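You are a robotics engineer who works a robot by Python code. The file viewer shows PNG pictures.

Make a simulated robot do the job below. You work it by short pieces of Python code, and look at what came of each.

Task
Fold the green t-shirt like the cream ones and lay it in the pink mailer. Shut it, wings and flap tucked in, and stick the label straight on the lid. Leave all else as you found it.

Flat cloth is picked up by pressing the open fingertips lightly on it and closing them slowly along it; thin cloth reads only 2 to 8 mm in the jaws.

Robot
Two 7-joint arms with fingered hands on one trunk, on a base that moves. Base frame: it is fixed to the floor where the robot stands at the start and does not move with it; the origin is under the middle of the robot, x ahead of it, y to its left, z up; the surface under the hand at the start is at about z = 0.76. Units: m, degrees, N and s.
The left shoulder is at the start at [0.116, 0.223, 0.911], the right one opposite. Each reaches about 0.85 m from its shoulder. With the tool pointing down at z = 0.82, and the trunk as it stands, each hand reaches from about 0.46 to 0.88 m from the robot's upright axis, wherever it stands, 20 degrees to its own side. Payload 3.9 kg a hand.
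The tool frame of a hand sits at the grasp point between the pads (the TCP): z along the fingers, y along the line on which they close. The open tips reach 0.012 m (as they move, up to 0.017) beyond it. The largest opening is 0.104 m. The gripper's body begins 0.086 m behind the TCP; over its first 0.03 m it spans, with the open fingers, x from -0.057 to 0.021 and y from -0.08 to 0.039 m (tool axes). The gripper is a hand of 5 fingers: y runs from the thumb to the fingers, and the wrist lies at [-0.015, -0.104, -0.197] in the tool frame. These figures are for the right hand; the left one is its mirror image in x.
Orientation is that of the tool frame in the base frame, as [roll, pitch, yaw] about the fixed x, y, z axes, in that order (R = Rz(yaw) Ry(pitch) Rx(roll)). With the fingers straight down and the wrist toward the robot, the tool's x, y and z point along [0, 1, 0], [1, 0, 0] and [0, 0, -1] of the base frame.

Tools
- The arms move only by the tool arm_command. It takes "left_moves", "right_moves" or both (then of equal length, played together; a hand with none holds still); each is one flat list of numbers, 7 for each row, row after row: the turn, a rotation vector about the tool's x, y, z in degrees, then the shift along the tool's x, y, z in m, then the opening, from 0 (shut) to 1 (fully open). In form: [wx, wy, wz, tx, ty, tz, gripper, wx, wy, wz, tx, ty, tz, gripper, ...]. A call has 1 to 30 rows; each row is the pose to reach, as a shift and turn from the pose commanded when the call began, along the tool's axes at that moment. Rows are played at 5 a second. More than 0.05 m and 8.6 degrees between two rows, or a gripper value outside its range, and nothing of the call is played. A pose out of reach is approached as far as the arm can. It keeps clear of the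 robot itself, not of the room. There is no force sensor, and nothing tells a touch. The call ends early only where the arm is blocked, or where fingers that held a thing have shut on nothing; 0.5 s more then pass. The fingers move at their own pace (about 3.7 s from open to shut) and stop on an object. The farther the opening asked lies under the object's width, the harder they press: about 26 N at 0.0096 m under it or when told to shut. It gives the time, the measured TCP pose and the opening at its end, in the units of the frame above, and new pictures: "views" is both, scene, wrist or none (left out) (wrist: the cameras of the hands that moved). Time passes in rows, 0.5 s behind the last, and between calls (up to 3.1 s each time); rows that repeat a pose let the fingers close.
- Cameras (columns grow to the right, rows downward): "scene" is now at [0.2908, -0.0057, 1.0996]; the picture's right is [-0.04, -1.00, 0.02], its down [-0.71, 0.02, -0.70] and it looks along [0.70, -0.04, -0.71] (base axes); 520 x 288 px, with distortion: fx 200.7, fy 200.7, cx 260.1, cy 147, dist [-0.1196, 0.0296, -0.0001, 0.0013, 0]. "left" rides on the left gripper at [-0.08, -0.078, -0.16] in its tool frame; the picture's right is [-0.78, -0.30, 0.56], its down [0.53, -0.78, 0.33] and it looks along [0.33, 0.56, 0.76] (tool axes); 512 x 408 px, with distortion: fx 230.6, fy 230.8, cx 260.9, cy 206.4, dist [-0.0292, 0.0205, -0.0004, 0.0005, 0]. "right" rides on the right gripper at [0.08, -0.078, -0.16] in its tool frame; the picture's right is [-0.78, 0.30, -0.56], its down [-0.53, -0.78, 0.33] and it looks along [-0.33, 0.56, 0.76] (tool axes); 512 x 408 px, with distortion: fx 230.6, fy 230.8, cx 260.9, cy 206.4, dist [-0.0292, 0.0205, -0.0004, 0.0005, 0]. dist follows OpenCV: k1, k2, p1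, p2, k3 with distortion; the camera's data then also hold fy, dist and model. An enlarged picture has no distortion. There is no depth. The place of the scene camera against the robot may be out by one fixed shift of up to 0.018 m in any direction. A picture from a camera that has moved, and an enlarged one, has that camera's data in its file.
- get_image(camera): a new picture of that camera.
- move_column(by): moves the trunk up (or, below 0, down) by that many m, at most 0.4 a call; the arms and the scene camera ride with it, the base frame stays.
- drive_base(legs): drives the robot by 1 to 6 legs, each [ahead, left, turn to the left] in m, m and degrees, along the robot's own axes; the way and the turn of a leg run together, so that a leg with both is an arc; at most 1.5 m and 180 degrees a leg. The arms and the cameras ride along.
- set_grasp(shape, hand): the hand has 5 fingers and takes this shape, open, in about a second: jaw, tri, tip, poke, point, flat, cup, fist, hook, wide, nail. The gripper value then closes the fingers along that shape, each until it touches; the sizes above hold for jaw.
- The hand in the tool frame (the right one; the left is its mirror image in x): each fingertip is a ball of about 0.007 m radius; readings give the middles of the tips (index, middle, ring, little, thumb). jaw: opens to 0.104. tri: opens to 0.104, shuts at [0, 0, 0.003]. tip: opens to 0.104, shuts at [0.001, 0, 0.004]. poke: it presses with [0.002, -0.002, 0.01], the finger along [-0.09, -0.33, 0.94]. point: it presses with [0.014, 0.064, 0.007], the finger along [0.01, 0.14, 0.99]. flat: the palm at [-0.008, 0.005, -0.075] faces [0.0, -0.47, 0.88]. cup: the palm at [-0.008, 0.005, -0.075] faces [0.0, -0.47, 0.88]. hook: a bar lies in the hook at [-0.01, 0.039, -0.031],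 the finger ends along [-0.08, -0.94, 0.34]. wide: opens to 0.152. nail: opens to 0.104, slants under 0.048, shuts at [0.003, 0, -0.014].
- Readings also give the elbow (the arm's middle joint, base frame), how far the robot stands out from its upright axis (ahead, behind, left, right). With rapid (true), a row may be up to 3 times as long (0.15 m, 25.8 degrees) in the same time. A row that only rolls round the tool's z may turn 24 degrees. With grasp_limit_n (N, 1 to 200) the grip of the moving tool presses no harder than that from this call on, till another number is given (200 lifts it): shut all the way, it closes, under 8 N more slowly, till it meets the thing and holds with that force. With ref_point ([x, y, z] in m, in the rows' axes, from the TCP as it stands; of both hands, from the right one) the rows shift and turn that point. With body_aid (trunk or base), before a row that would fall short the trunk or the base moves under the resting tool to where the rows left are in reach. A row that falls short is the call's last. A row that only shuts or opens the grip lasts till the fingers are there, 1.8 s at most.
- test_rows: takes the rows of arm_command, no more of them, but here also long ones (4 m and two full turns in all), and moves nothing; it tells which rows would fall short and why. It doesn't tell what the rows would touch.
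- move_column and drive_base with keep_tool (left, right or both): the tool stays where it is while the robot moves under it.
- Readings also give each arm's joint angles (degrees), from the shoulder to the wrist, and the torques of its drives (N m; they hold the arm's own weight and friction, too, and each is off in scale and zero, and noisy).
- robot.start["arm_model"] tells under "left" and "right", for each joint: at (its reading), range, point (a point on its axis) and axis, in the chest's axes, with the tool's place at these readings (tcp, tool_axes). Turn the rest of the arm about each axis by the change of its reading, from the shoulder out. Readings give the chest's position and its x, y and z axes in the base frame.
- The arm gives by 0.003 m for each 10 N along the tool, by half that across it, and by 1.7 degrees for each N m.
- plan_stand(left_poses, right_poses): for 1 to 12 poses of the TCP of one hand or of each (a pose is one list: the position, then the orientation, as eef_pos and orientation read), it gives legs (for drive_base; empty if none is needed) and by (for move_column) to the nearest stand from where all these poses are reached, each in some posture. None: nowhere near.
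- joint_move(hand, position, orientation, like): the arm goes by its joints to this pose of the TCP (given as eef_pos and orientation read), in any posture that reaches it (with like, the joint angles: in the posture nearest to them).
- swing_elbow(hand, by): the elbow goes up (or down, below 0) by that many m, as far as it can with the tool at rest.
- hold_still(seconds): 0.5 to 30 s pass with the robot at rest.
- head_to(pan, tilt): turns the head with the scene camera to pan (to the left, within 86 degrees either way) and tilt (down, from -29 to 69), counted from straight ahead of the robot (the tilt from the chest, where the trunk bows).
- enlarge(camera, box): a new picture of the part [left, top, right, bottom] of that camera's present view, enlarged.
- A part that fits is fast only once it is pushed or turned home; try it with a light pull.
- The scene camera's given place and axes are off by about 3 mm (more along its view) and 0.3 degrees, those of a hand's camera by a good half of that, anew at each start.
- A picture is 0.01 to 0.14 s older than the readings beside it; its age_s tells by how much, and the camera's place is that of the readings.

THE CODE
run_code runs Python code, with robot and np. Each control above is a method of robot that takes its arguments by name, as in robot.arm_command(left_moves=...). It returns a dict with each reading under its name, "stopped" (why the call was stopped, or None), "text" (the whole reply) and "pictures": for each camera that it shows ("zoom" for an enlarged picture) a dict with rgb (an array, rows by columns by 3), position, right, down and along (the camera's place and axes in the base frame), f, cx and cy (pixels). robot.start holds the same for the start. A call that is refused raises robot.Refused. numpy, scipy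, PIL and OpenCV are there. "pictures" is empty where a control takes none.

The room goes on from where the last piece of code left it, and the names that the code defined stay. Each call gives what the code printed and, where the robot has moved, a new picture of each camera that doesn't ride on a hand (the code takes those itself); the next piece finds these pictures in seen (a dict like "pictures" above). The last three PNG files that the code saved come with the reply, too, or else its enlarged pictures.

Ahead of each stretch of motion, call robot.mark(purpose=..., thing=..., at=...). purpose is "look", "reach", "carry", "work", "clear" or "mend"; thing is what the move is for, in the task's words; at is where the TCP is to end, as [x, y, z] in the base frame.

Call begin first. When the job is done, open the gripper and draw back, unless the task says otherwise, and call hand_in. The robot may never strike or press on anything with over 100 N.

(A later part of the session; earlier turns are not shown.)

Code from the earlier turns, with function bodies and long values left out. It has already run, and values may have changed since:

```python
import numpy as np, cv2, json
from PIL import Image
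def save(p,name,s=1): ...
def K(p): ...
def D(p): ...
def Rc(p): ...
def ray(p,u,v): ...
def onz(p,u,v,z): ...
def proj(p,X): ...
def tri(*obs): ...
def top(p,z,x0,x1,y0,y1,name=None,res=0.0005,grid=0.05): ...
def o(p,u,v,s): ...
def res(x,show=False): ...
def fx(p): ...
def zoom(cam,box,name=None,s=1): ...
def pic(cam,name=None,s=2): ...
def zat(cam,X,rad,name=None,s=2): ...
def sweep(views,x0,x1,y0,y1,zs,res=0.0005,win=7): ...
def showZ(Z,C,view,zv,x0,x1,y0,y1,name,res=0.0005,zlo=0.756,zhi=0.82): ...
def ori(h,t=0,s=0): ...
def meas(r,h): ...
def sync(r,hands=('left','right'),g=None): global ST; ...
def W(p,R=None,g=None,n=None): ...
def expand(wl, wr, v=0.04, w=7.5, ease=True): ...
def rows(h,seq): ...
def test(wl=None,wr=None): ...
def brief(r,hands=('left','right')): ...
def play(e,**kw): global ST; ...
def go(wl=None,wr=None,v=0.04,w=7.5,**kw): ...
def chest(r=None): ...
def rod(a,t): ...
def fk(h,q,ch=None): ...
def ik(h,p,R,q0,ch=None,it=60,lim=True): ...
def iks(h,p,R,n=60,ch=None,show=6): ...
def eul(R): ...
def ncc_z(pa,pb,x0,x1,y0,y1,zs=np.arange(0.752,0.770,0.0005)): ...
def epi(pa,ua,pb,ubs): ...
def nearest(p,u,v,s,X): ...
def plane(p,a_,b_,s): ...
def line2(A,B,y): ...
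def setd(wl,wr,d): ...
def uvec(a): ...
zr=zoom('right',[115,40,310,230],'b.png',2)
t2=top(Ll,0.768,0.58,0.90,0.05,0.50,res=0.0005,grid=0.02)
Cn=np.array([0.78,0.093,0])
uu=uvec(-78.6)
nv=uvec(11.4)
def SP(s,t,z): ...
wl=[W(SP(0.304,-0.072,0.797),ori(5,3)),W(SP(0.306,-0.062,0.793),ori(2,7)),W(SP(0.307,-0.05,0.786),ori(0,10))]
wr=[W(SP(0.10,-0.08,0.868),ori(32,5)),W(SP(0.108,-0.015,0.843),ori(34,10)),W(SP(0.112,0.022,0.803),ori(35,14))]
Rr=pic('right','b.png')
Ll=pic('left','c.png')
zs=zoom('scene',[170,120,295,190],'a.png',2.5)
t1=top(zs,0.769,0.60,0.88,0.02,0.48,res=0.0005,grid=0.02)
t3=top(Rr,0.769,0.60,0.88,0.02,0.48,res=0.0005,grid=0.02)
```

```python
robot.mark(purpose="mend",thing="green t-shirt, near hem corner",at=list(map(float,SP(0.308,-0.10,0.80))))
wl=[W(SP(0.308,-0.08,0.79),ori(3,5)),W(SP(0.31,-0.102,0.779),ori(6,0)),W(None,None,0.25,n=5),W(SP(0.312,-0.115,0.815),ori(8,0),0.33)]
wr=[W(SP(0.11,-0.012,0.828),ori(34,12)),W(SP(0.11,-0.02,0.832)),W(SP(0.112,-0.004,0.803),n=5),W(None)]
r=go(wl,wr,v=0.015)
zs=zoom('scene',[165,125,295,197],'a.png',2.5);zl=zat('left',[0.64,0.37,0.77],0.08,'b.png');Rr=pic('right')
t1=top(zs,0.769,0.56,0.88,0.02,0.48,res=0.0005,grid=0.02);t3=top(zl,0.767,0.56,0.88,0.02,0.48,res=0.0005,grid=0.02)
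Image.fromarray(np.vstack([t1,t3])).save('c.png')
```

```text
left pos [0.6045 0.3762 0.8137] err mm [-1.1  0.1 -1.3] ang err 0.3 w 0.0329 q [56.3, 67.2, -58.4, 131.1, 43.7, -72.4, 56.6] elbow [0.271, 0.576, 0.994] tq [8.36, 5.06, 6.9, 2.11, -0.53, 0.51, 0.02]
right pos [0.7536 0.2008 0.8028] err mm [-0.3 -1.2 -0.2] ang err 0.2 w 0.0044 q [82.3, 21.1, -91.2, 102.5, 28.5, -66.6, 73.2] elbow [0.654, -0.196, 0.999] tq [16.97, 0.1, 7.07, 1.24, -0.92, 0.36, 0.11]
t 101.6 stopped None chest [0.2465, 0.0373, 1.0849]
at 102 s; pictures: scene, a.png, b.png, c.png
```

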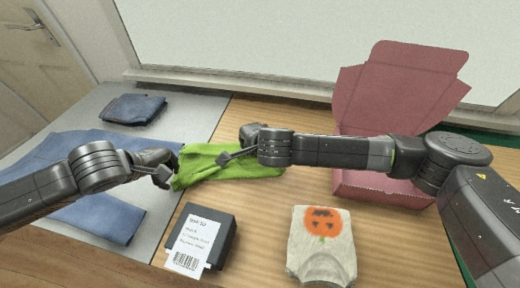

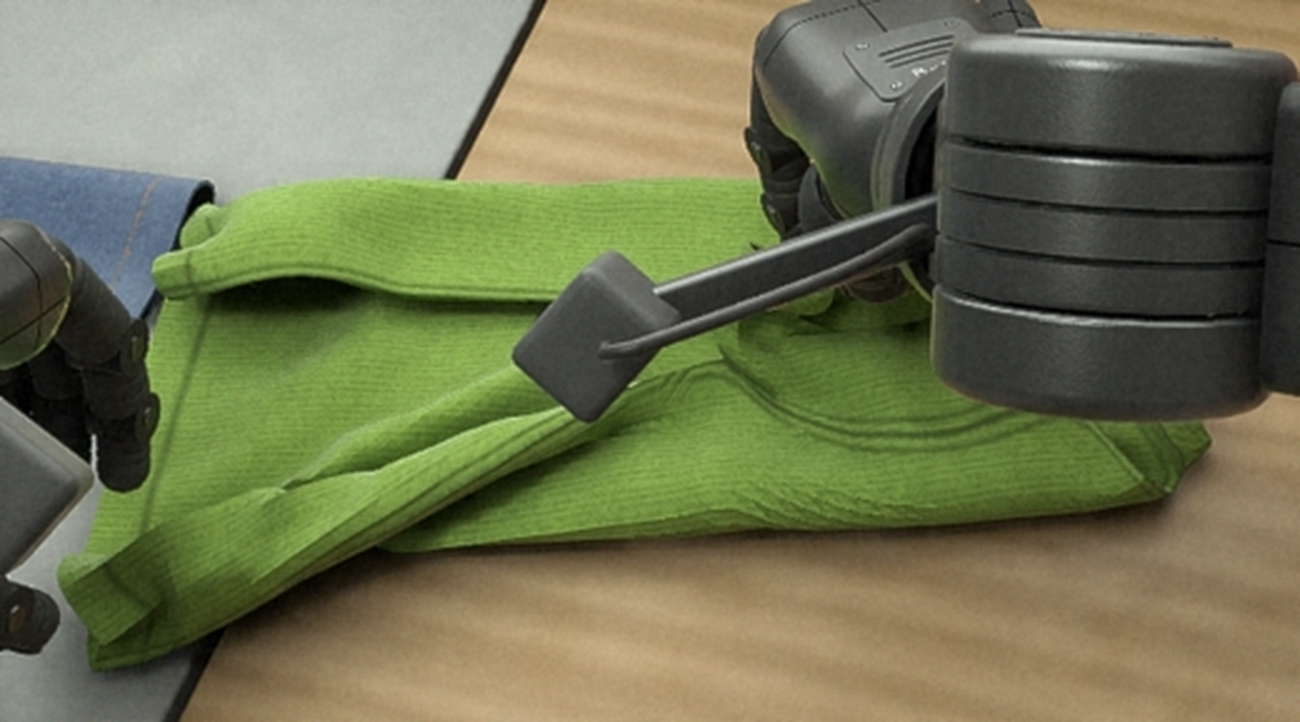

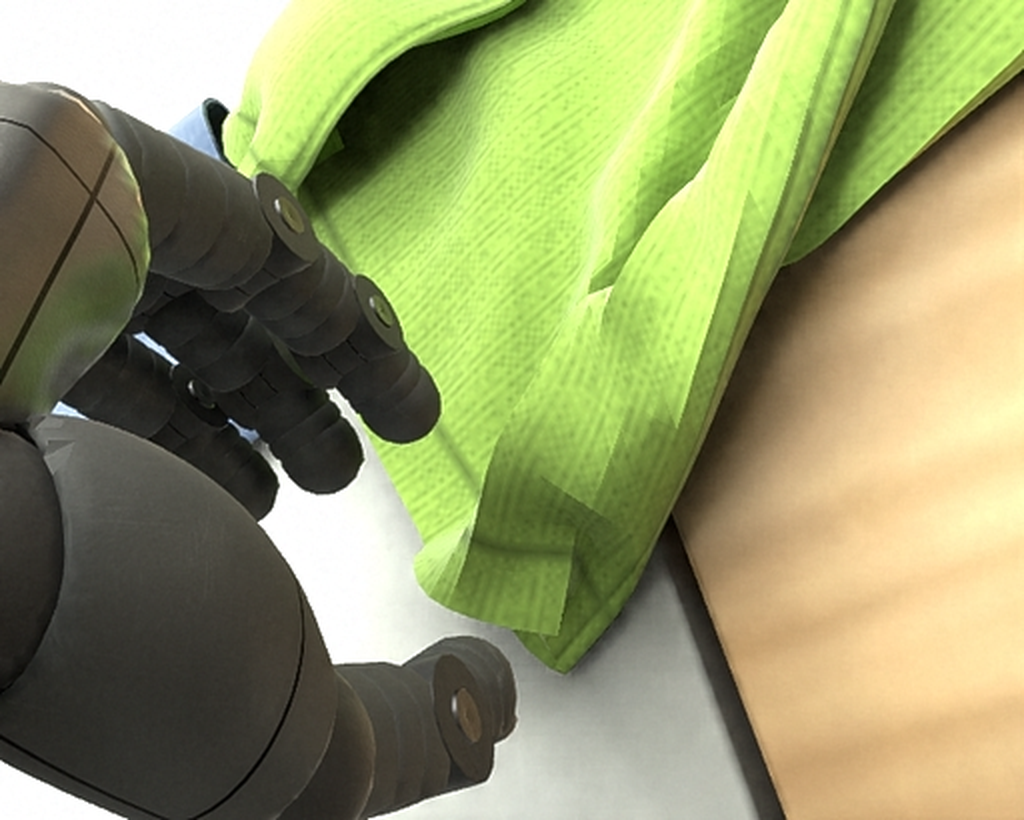

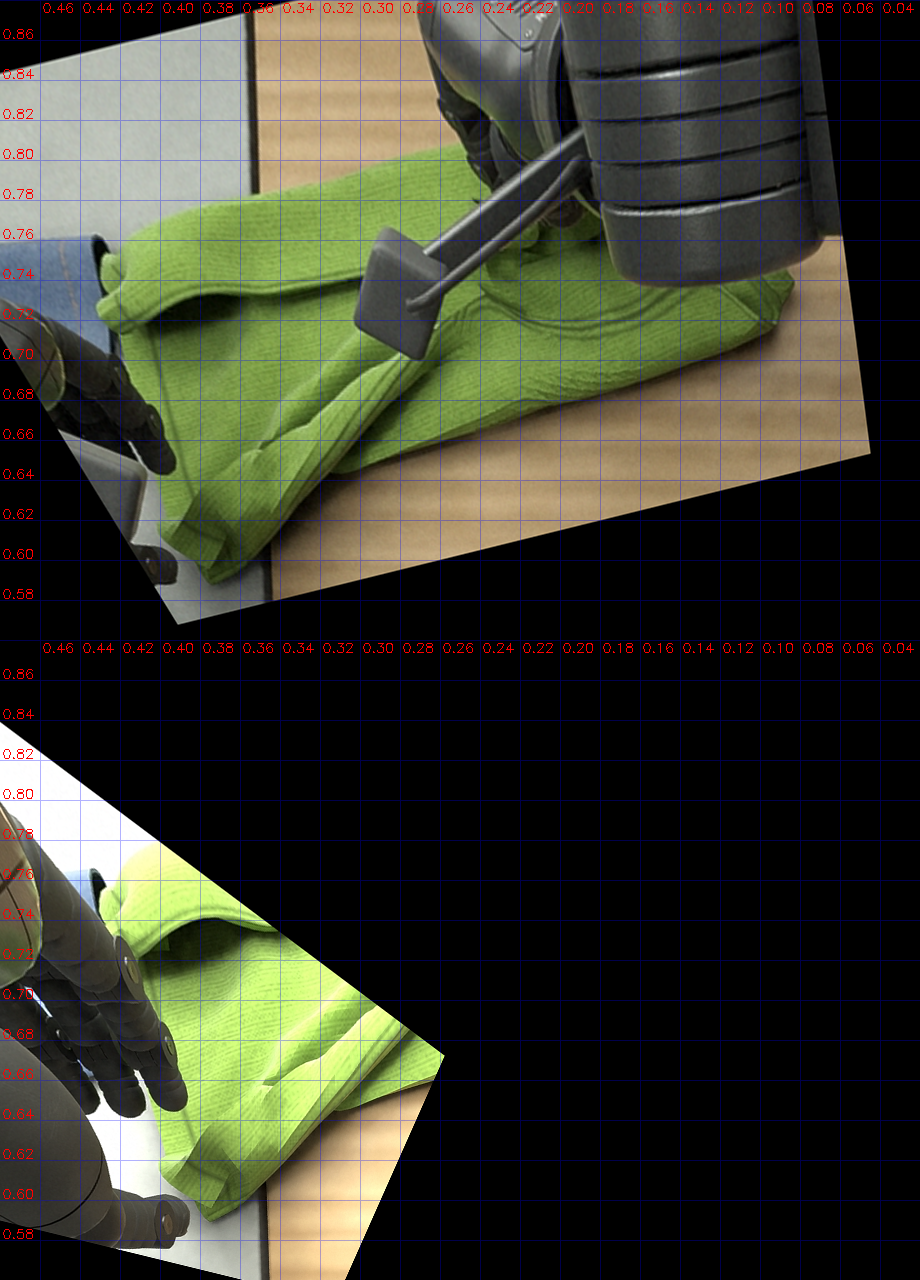

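```python
print('tip',tri(o(zl,562,674,2),o(zs,92,670,2.5)))
print('Z out',tri(o(zl,557,634,2),o(zs,103,643,2.5)))
print('Z out2',tri(o(zl,575,535,2),o(zs,157,603,2.5)))
print('Z top',tri(o(zl,456,585,2),o(zs,80,580,2.5)))
print('Z loop',tri(o(zl,415,570,2),o(zs,57,575,2.5)))
print('kink',tri(o(zl,585,293,2),o(zs,280,488,2.5)))
for u in [(610,622),(645,565),(685,490),(730,380)]:
    print(u,epi((zl,2),u,(zs,2.5),[(92,670),(160,655),(220,628),(300,588),(380,548),(480,485)]))
save(zat('left',[0.605,0.365,0.77],0.04),'a.png',2); save(zat('scene',[0.62,0.365,0.77],0.04),'b.png',2.5)
```

```text
tip (array([0.5892, 0.376 , 0.7668]), [0.0003, 0.0003])
Z out (array([0.5924, 0.3694, 0.7798]), [0.0005, 0.0005])
Z out2 (array([0.607 , 0.3608, 0.7807]), [0.0005, 0.0005])
Z top (array([0.6061, 0.3835, 0.7844]), [0.0002, 0.0002])
Z loop (array([0.619 , 0.4057, 0.7596]), [0.0022, 0.0022])
kink (array([0.6503, 0.3455, 0.78  ]), [0.0004, 0.0004])
(610, 622) (array([0.5948, 0.3637, 0.768 ]), [0.0, 0.0])
(645, 565) (array([0.6025, 0.3547, 0.7672]), [0.0, 0.0])
(685, 490) (array([0.6117, 0.3426, 0.7699]), [0.0001, 0.0001])
(730, 380) (array([0.6279, 0.3287, 0.7686]), [0.0, 0.0])
at 102 s; pictures: a.png, b.png
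```

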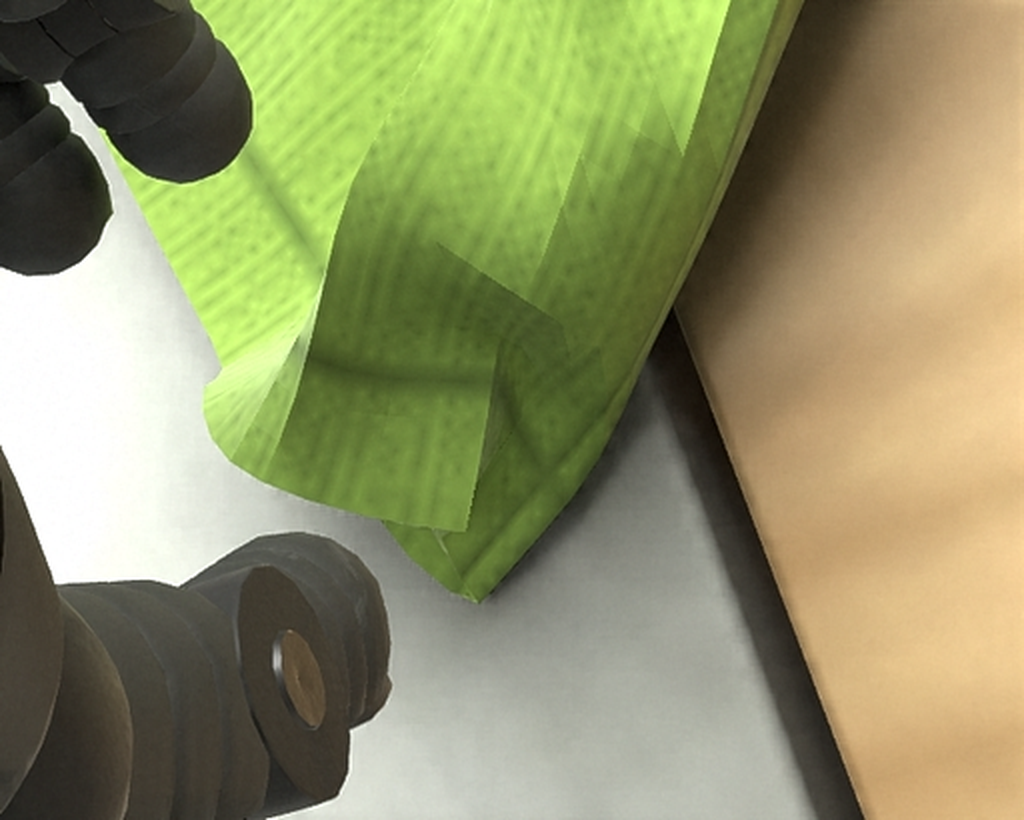

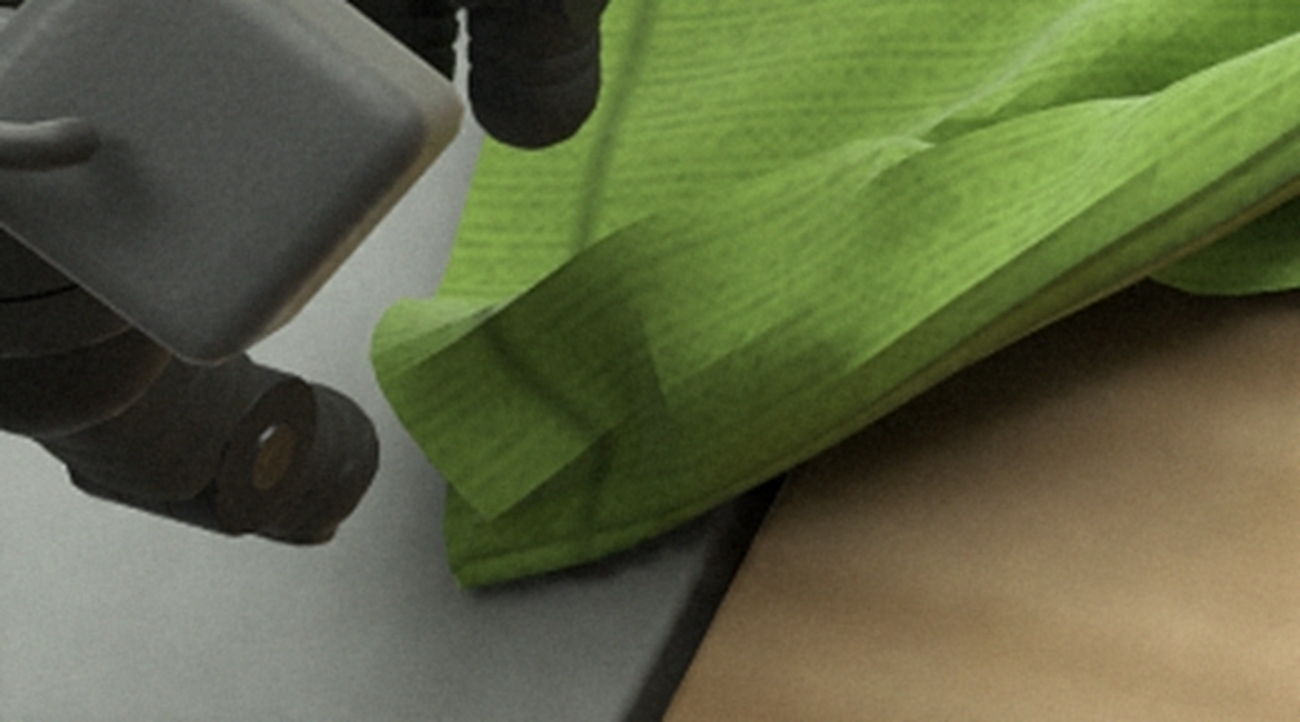

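```python
GL=np.array([0.607,0.356])
robot.mark(purpose="mend",thing="green t-shirt, near hem corner",at=[0.607,0.356,0.773])
r=go([W([*GL,0.797],ori(20,0,4),0.23,n=3),W([*GL,0.773],n=4)])
zl=zat('left',[*GL,0.77],0.045,'a.png');zs=zat('scene',[*GL,0.77],0.05,'b.png',2.5)
```

```text
left pos [0.6063 0.3557 0.774 ] err mm [-0.7 -0.3  1. ] ang err 0.3 w 0.0244 q [53.4, 55.9, -63.4, 130.4, 28.1, -88.2, 70.8] elbow [0.312, 0.551, 0.949] tq [6.58, 4.01, 4.64, 2.69, -0.15, 0.04, 0.09]
t 103.5 stopped None chest [0.2462, 0.0368, 1.085]
at 103 s; pictures: scene, a.png, b.png
```

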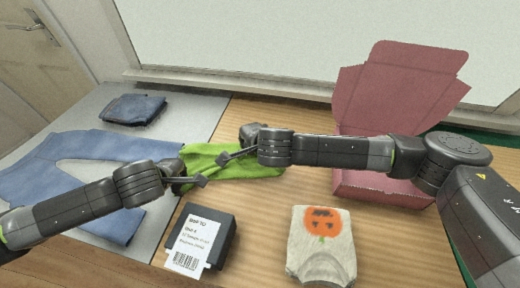

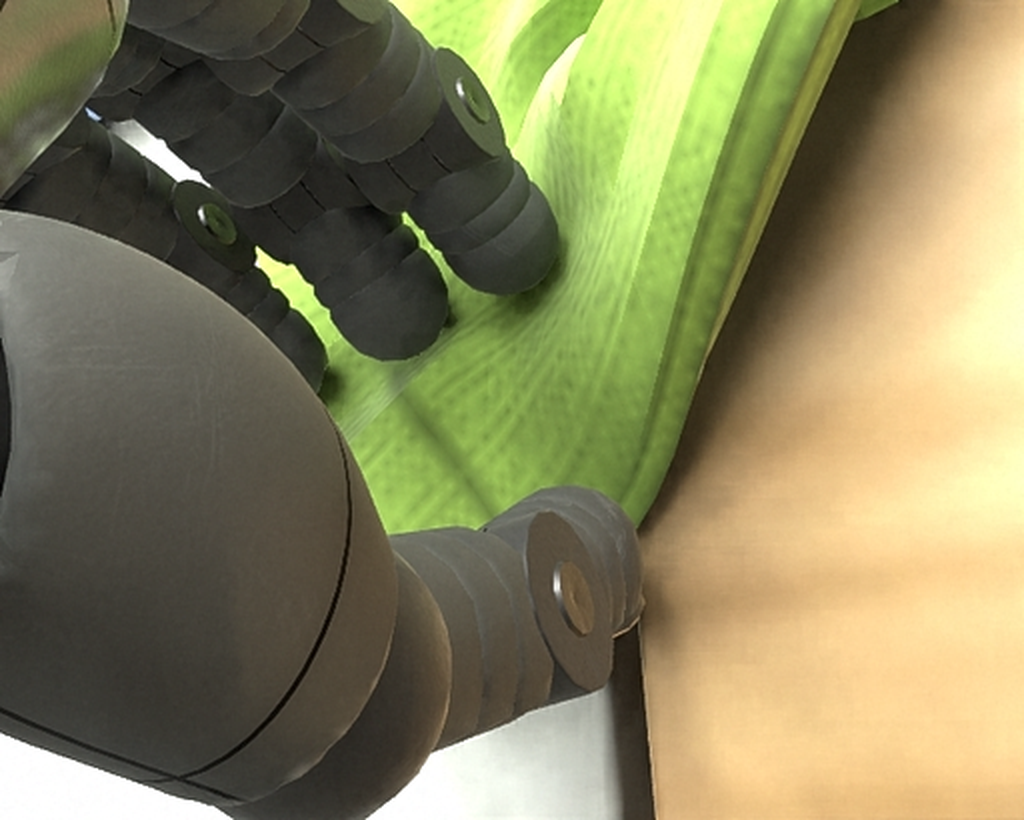

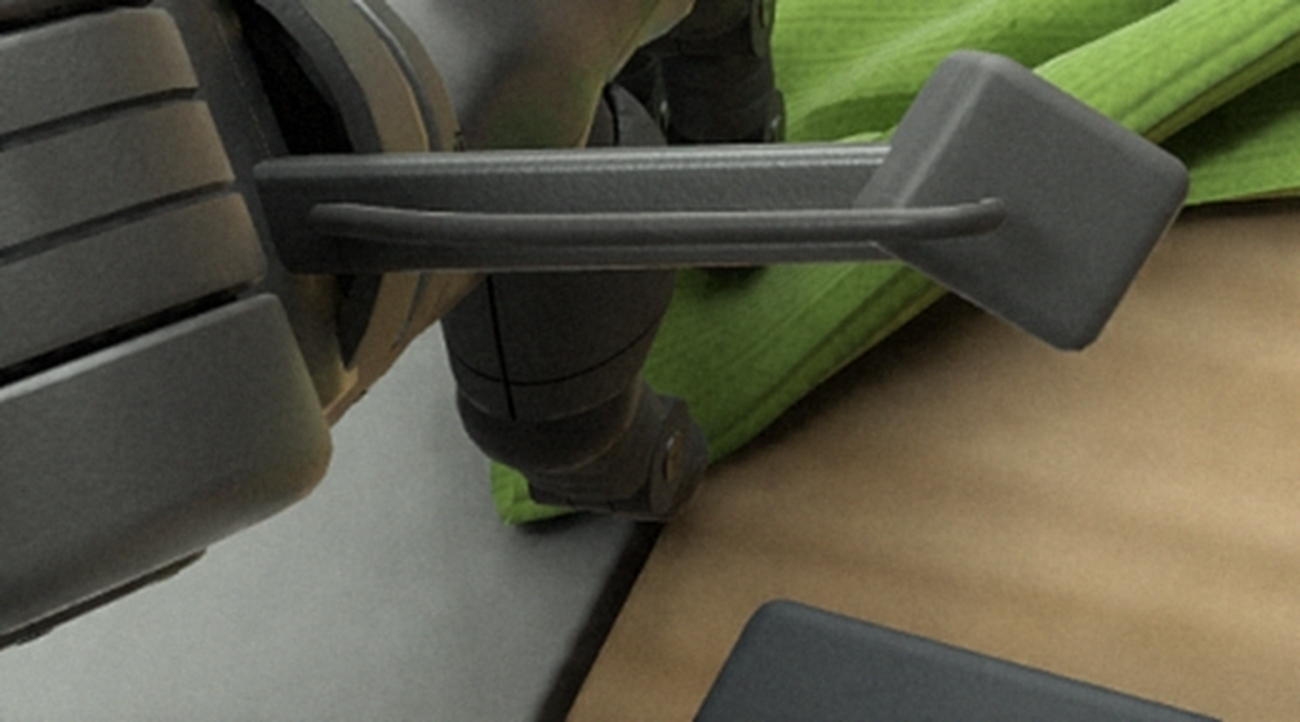

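```python
GL=np.array([0.593,0.349])
r=go([W([0.604,0.354,0.782],n=1),W([*GL,0.783],None,0.25,n=2),W([*GL,0.7728],n=2)])
zl=zat('left',[*GL,0.77],0.045,'a.png');zs=zat('scene',[*GL,0.77],0.05,'b.png',2.5)
```

```text
left pos [0.5919 0.3488 0.7733] err mm [-1.1 -0.2  0.5] ang err 0.3 w 0.0269 q [52.0, 56.4, -63.6, 133.3, 27.0, -89.9, 72.3] elbow [0.307, 0.551, 0.947] tq [6.65, 5.08, 4.9, 2.84, -0.32, 0.19, 0.09]
t 104.7 stopped None chest [0.2465, 0.037, 1.0849]
at 105 s; pictures: scene, a.png, b.png
```

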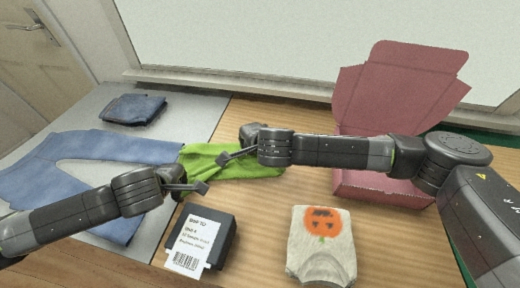

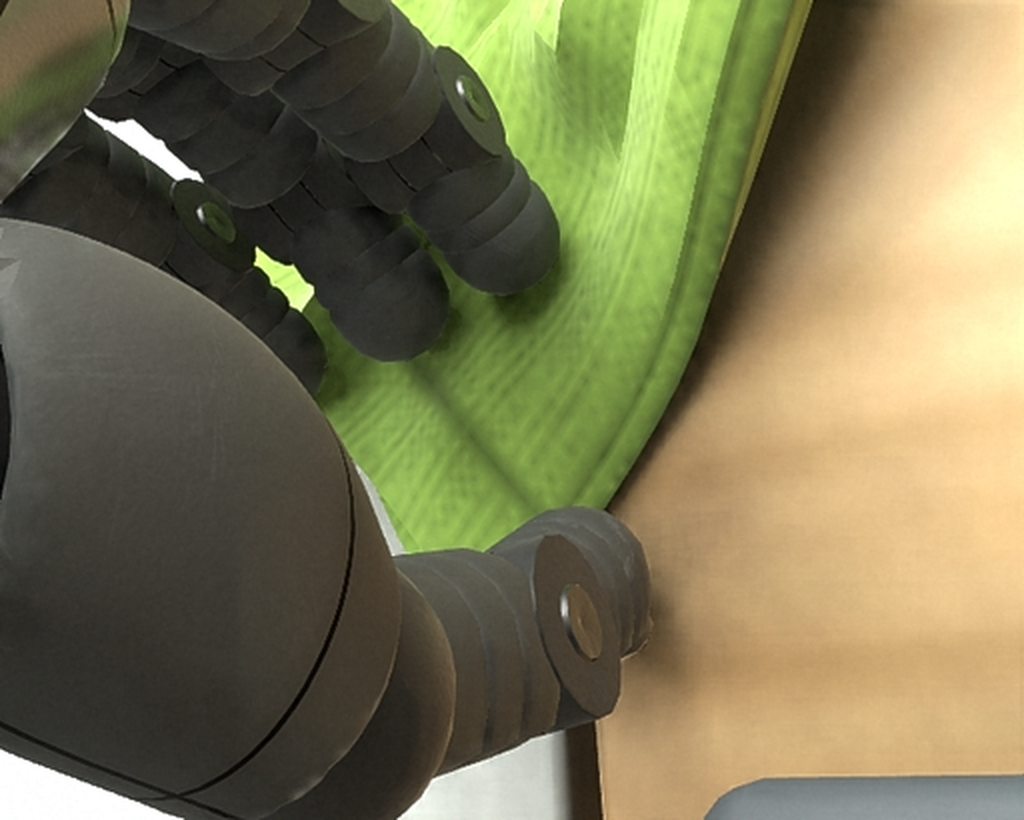

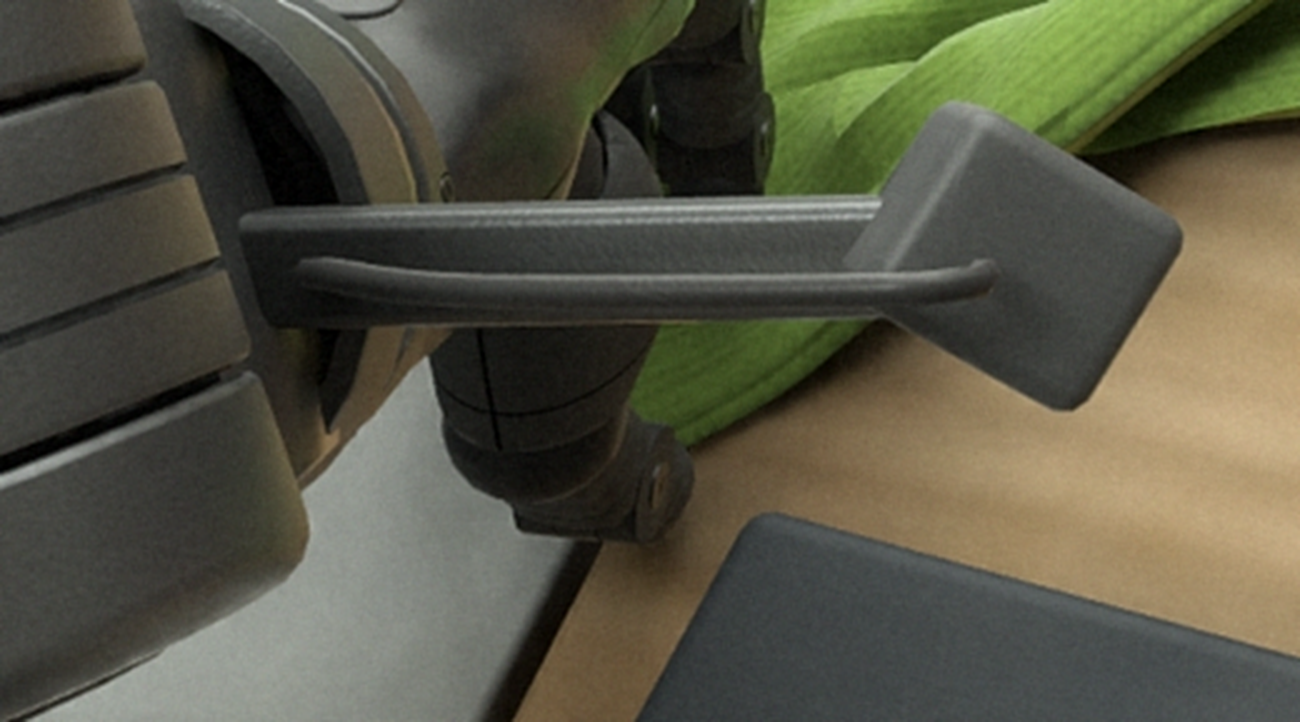

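```python
r=go([W([*GL,0.772],n=1),W(None,g=0,n=7),W(None,n=2)])
zl=zat('left',[*GL,0.77],0.045,'a.png')
```

```text
left pos [0.5919 0.3478 0.7728] err mm [-1.1 -1.2  0.8] ang err 0.3 w 0.0039 q [52.0, 56.3, -63.6, 133.2, 26.9, -89.8, 72.3] elbow [0.308, 0.551, 0.946] tq [7.18, 4.99, 5.14, 2.37, -0.46, -0.08, 0.02]
t 107.7 stopped None chest [0.2463, 0.0367, 1.0849]
at 108 s; pictures: scene, a.png
```

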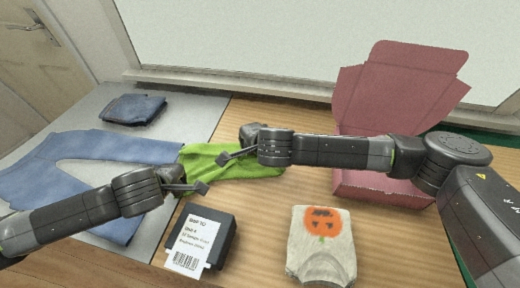

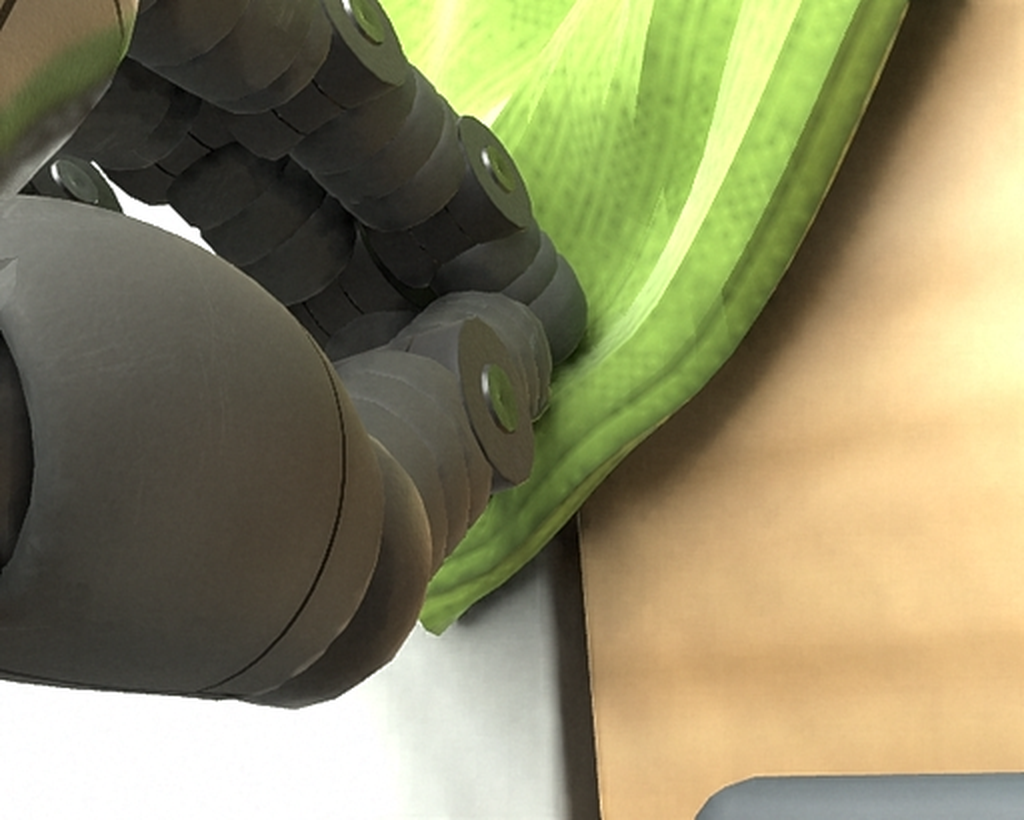

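```python
r=go([W([*GL,0.79],n=2)])
print(r['left_fingertips'])
zl=zat('left',[*GL,0.77],0.05,'a.png');zs=zat('scene',[*GL,0.77],0.06,'b.png',2.5)
```

```text
left pos [0.591  0.3484 0.7888] err mm [-2.  -0.6 -1.2] ang err 0.2 w 0.0 q [53.6, 56.4, -62.1, 134.5, 29.7, -92.0, 71.7] elbow [0.311, 0.553, 0.951] tq [8.94, 4.09, 6.26, 2.94, -0.74, 0.23, 0.08]
t 108.6 stopped None chest [0.2467, 0.0371, 1.0849]
[[-0.0058, 0.0108, 0.0053], [0.011, 0.0036, 0.0036], [0.028, 0.0018, 0.0011], [0.0419, 0.0047, -0.0127], [-0.0003, -0.0003, 0.0011]]
at 109 s; pictures: scene, a.png, b.png
```

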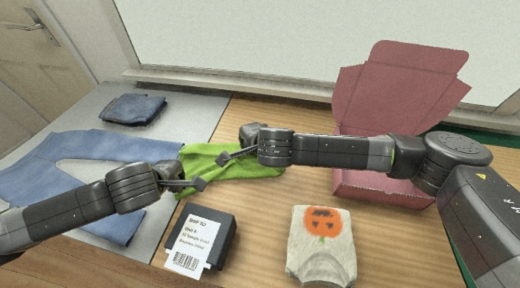

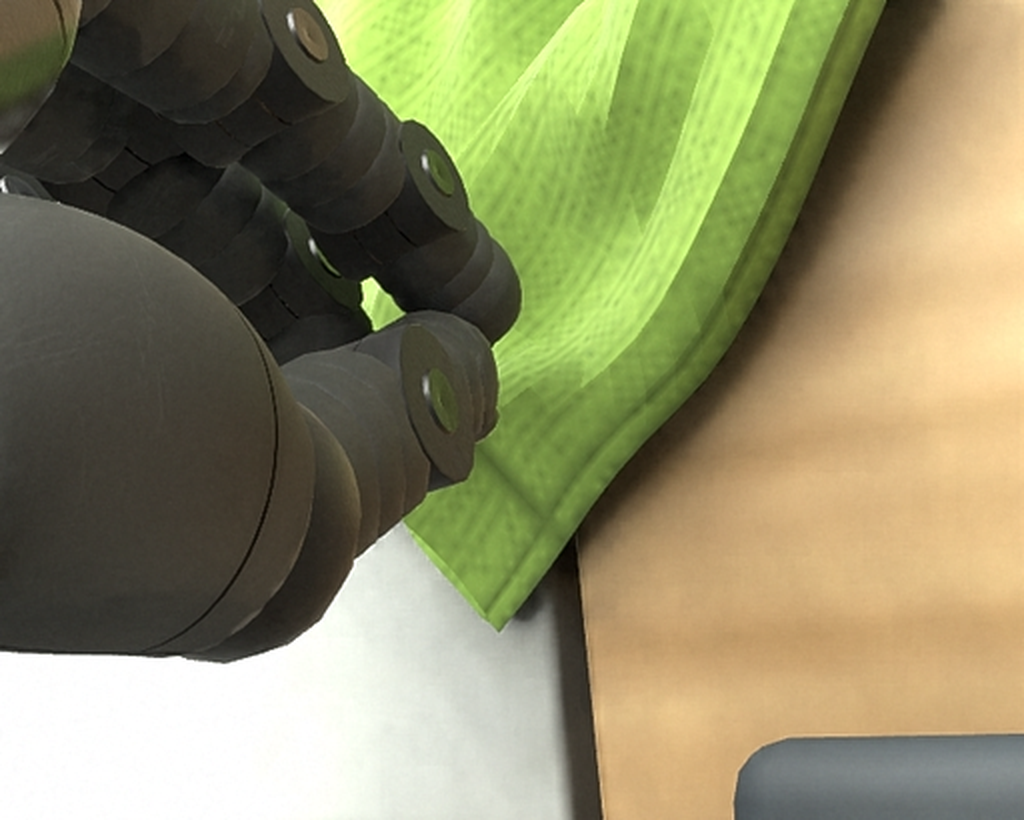

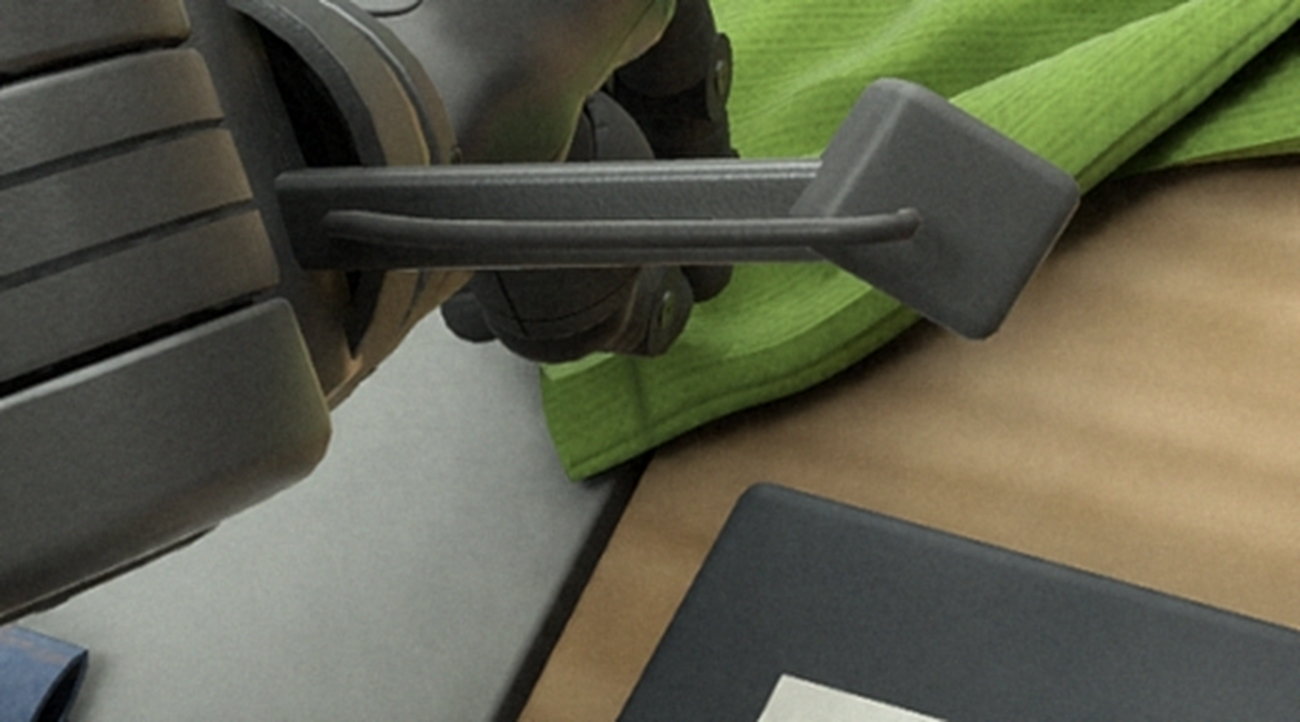

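```python
robot.mark(purpose="mend",thing="green t-shirt, second side fold",at=[0.66,0.19,0.878])
wl=[W([0.593,0.355,0.803],ori(12,4),0.15),W([0.595,0.36,0.812],ori(5,8),0.3)]
wr=[W([0.715,0.195,0.85],ori(36,10)),W([0.66,0.188,0.878],ori(38,4))]
test(wl,wr)
r=go(wl,wr,v=0.018)
zl=zat('left',[0.60,0.335,0.78],0.06,'a.png');zr=zat('right',[0.62,0.33,0.78],0.08,'b.png');zs=zat('scene',[0.66,0.27,0.78],0.10,'c.png',2.5)
```

```text
every row is in reach
left fingertips at the last pose, as now bent (base frame): [[0.606, 0.355, 0.807], [0.597, 0.371, 0.807], [0.593, 0.388, 0.81], [0.592, 0.402, 0.823], [0.594, 0.36, 0.81]]
right fingertips at the last pose, as now bent (base frame): [[0.661, 0.2, 0.875], [0.674, 0.183, 0.875], [0.681, 0.167, 0.878], [0.691, 0.156, 0.89], [0.66, 0.188, 0.879]]
left pos [0.5936 0.3598 0.811 ] err mm [-1.4 -0.2 -1. ] ang err 0.2 w 0.0317 q [50.1, 70.3, -58.7, 137.7, 31.1, -66.5, 61.8] elbow [0.249, 0.578, 0.994] tq [6.88, 5.79, 6.37, 2.66, -0.69, 0.54, 0.05]
right pos [0.6602 0.1869 0.8783] err mm [ 0.2 -1.1  0.3] ang err 0.2 w 0.0044 q [90.2, 20.3, -84.9, 117.4, 46.1, -82.6, 73.1] elbow [0.663, -0.189, 1.042] tq [15.12, 0.2, 7.04, 0.01, -0.87, 0.38, 0.1]
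t 110.9 stopped None chest [0.2465, 0.0373, 1.0844]
at 111 s; pictures: scene, a.png, b.png, c.png
```

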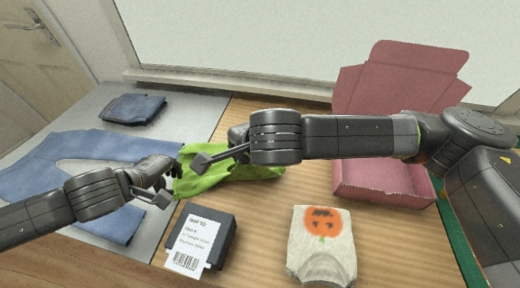

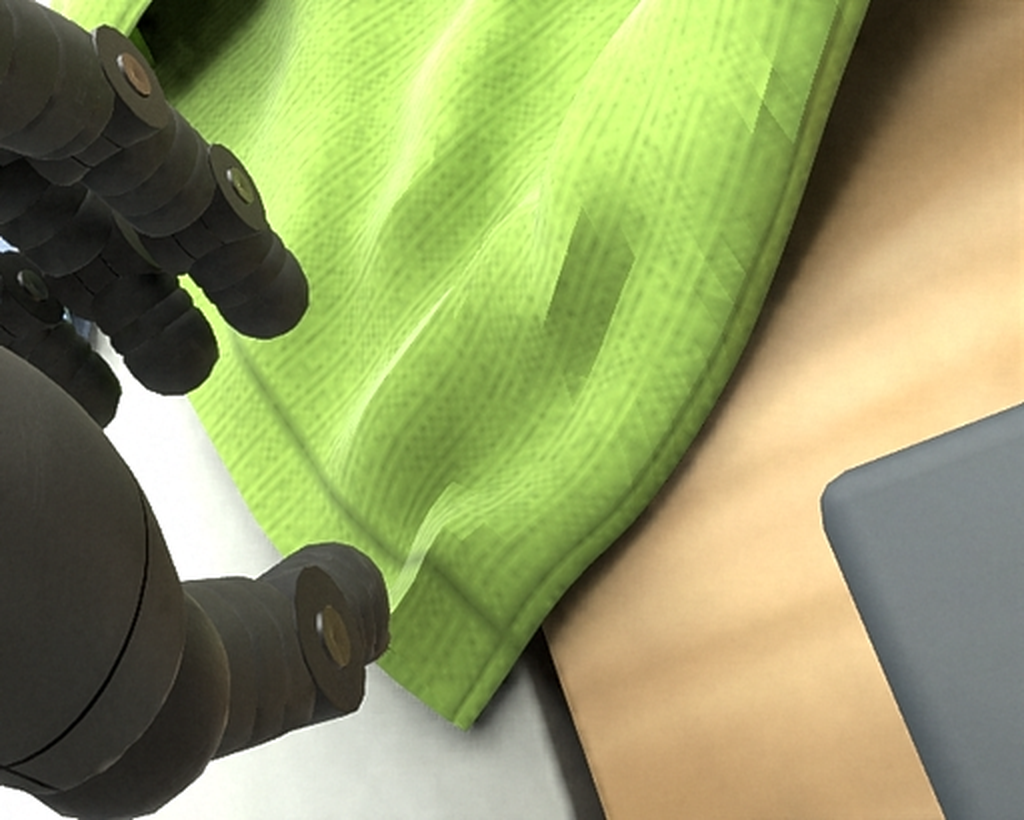

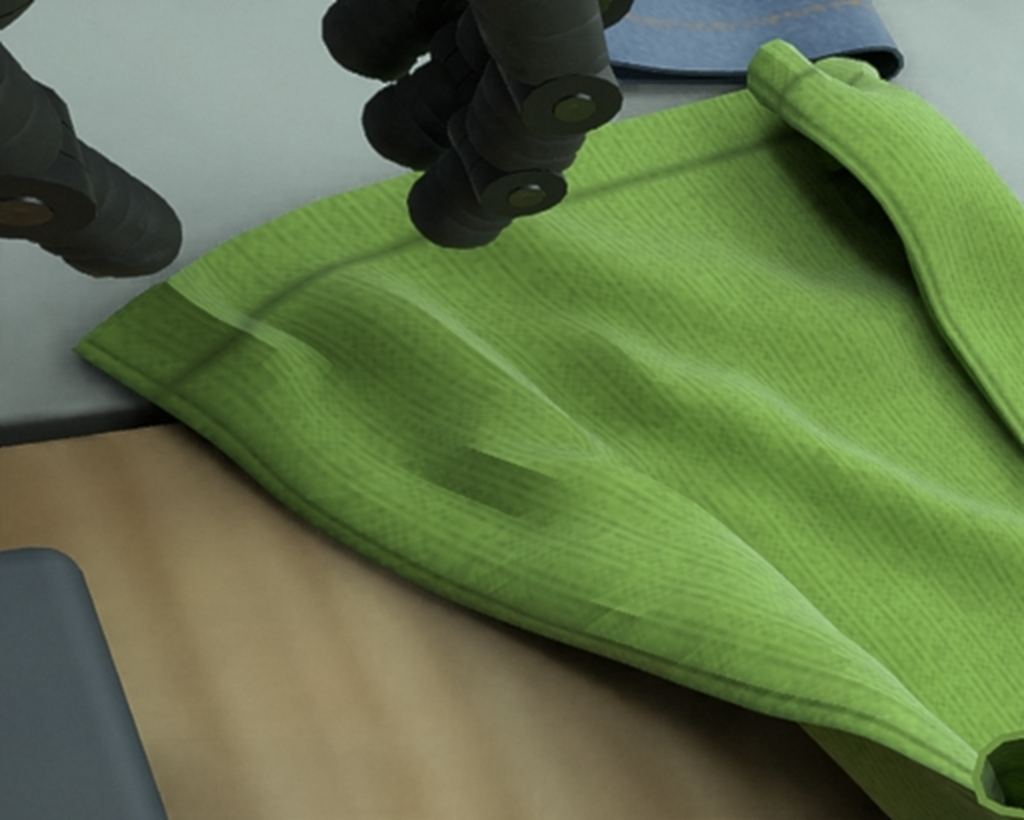

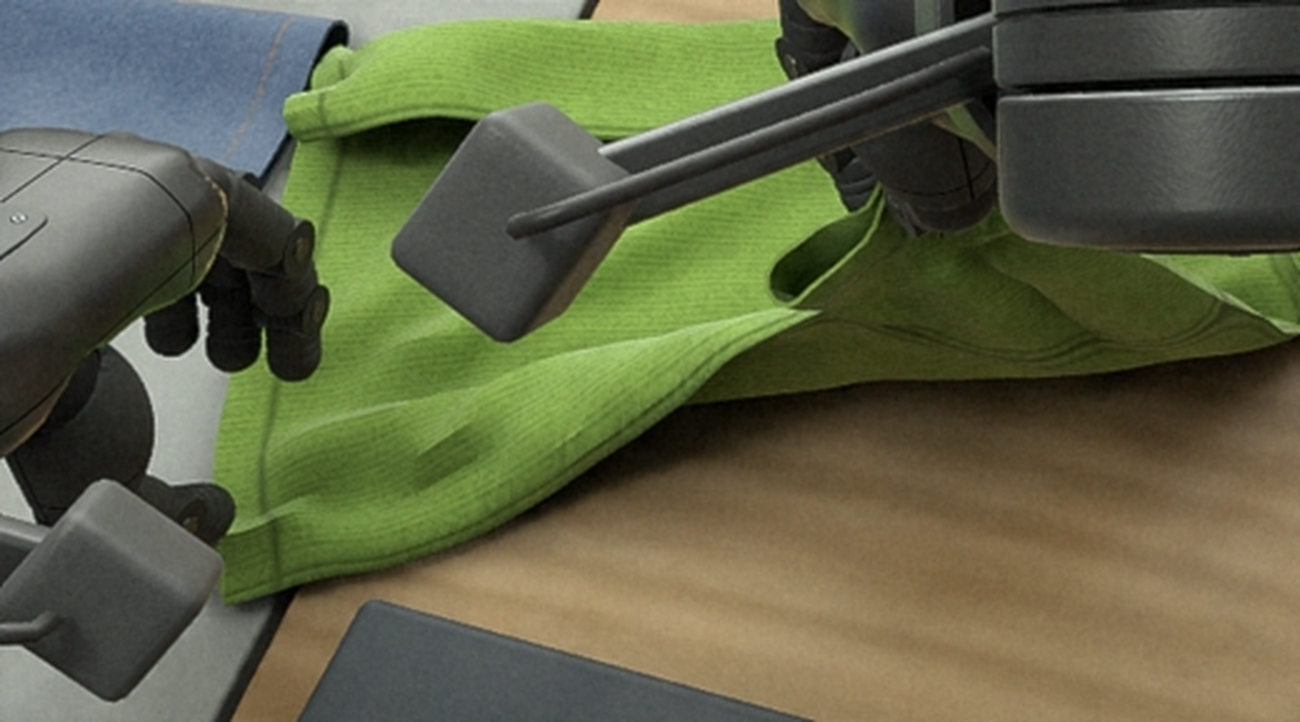

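```python
print('tip',tri(o(zl,470,730,2),o(zr,74,349,2),o(zs,226,604,2.5)))
print('ridge',tri(o(zr,166,281,2),o(zs,222,535,2.5)),tri(o(zl,425,557,2),o(zr,252,327,2),o(zs,275,520,2.5)))
print('st x seam',tri(o(zl,512,638,2),o(zr,167,388,2),o(zs,281,583,2.5)))
print('pt',tri(o(zl,583,208,2),o(zr,552,482,2),o(zs,478,432,2.5)))
for u in [(560,600),(635,520),(720,400),(790,220)]:
    print(u,epi((zl,2),u,(zr,2),[(74,349),(180,425),(300,520),(430,595),(600,660),(800,722)]))
print('printer',tri(o(zl,830,485,2),o(zr,65,552,2),o(zs,372,602,2.5)))
```

```text
tip (array([0.561 , 0.3571, 0.7731]), [0.0002, 0.001, 0.0009])
ridge (array([0.5756, 0.3631, 0.7823]), [0.0008, 0.0008]) (array([0.5858, 0.3561, 0.7756]), [0.0002, 0.0003, 0.0002])
st x seam (array([0.5711, 0.3478, 0.7714]), [0.0003, 0.0002, 0.0001])
pt (array([0.6208, 0.3114, 0.7844]), [0.0019, 0.0009, 0.0013])
(560, 600) (array([0.5671, 0.3333, 0.7887]), [0.0, 0.0])
(635, 520) (array([0.5742, 0.3213, 0.7859]), [0.0001, 0.0001])
(720, 400) (array([0.5814, 0.304 , 0.7925]), [0.0, 0.0])
(790, 220) (array([0.5772, 0.2835, 0.831 ]), [0.0, 0.0])
printer (array([0.5484, 0.2891, 0.8367]), [0.0009, 0.001, 0.0002])
at 111 s; pictures: none, as the robot has not moved
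```

```python
GL=np.array([0.595,0.351])
robot.mark(purpose="mend",thing="green t-shirt, near hem corner",at=[0.595,0.351,0.772])
r=go([W([*GL,0.79],ori(15,4),0.32,n=2),W([*GL,0.772],n=3)])
zl=zat('left',[*GL,0.77],0.045,'a.png');zr=zat('right',[*GL,0.77],0.05,'b.png')
```

```text
left pos [0.5935 0.3504 0.7736] err mm [-1.5 -0.6  1.6] ang err 0.2 w 0.0347 q [49.0, 62.2, -63.0, 134.8, 24.4, -77.5, 71.3] elbow [0.278, 0.563, 0.961] tq [5.84, 5.96, 5.15, 2.31, -0.38, 0.24, -0.02]
t 112.3 stopped None chest [0.246, 0.0369, 1.0851]
at 112 s; pictures: scene, a.png, b.png
```

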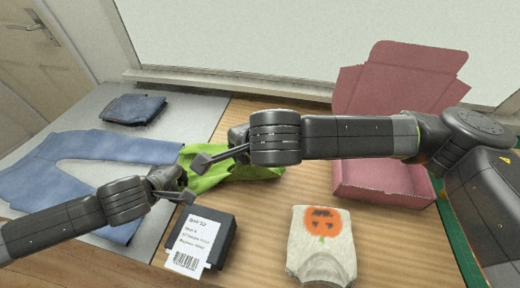

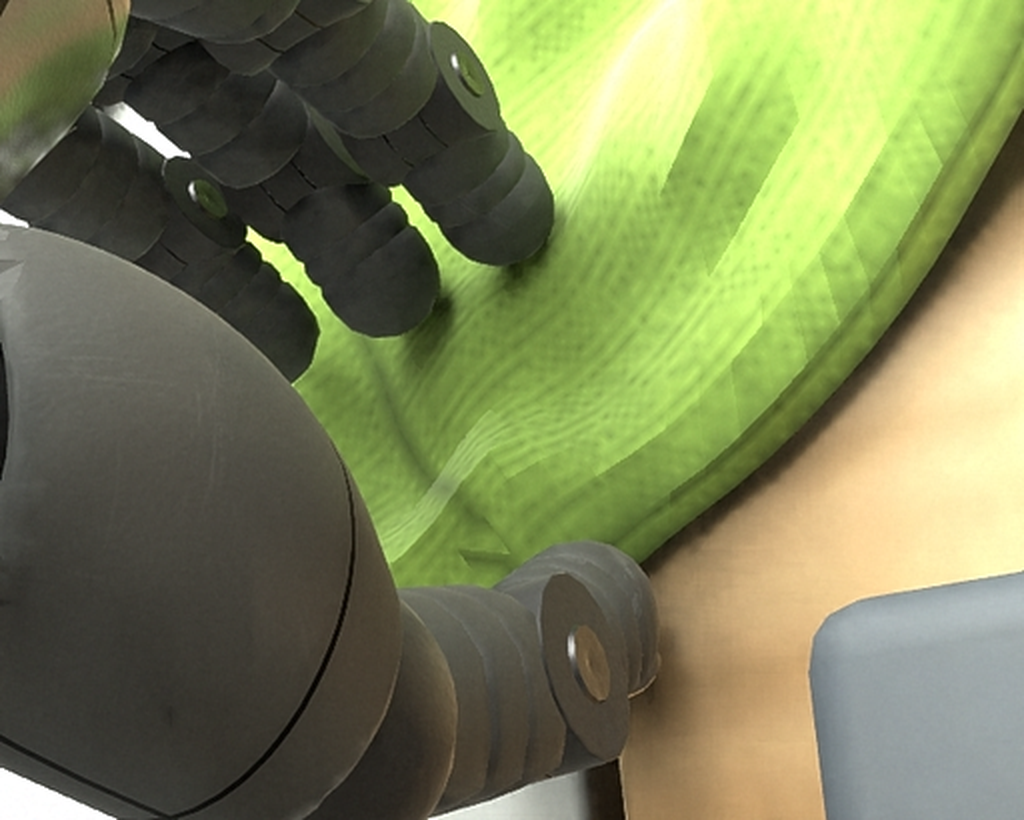

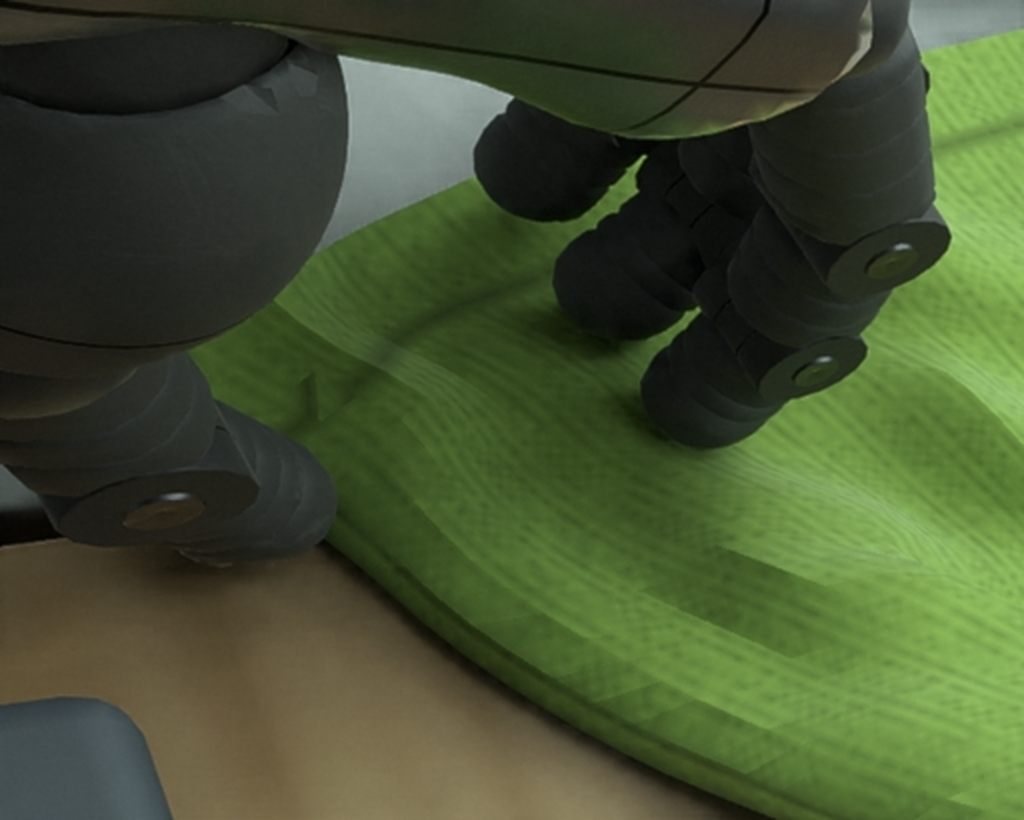

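```python
r=go([W([*GL,0.7712],n=1),W([GL[0]+0.002,GL[1],0.7708],ori(15,10),g=0,n=10),W(None,n=2)])
print(r['left_fingertips'])
zl=zat('left',[*GL,0.77],0.045,'a.png');zr=zat('right',[*GL,0.77],0.05,'b.png')
```

```text
left pos [0.5954 0.3502 0.7708] err mm [-1.6 -0.8  0. ] ang err 0.4 w 0.0039 q [44.9, 63.3, -64.0, 136.5, 13.8, -74.6, 75.2] elbow [0.2651, 0.563, 0.956] tq [5.9, 6.61, 5.22, 3.07, -0.54, 0.04, 0.03]
t 115.3 stopped None chest [0.246, 0.0368, 1.085]
[[-0.0004, 0.013, 0.0042], [0.011, 0.0042, 0.0029], [0.0286, 0.0041, 0.001], [0.0414, 0.0064, -0.012], [-0.0005, 0.0008, -0.0004]]
at 115 s; pictures: scene, a.png, b.png
```

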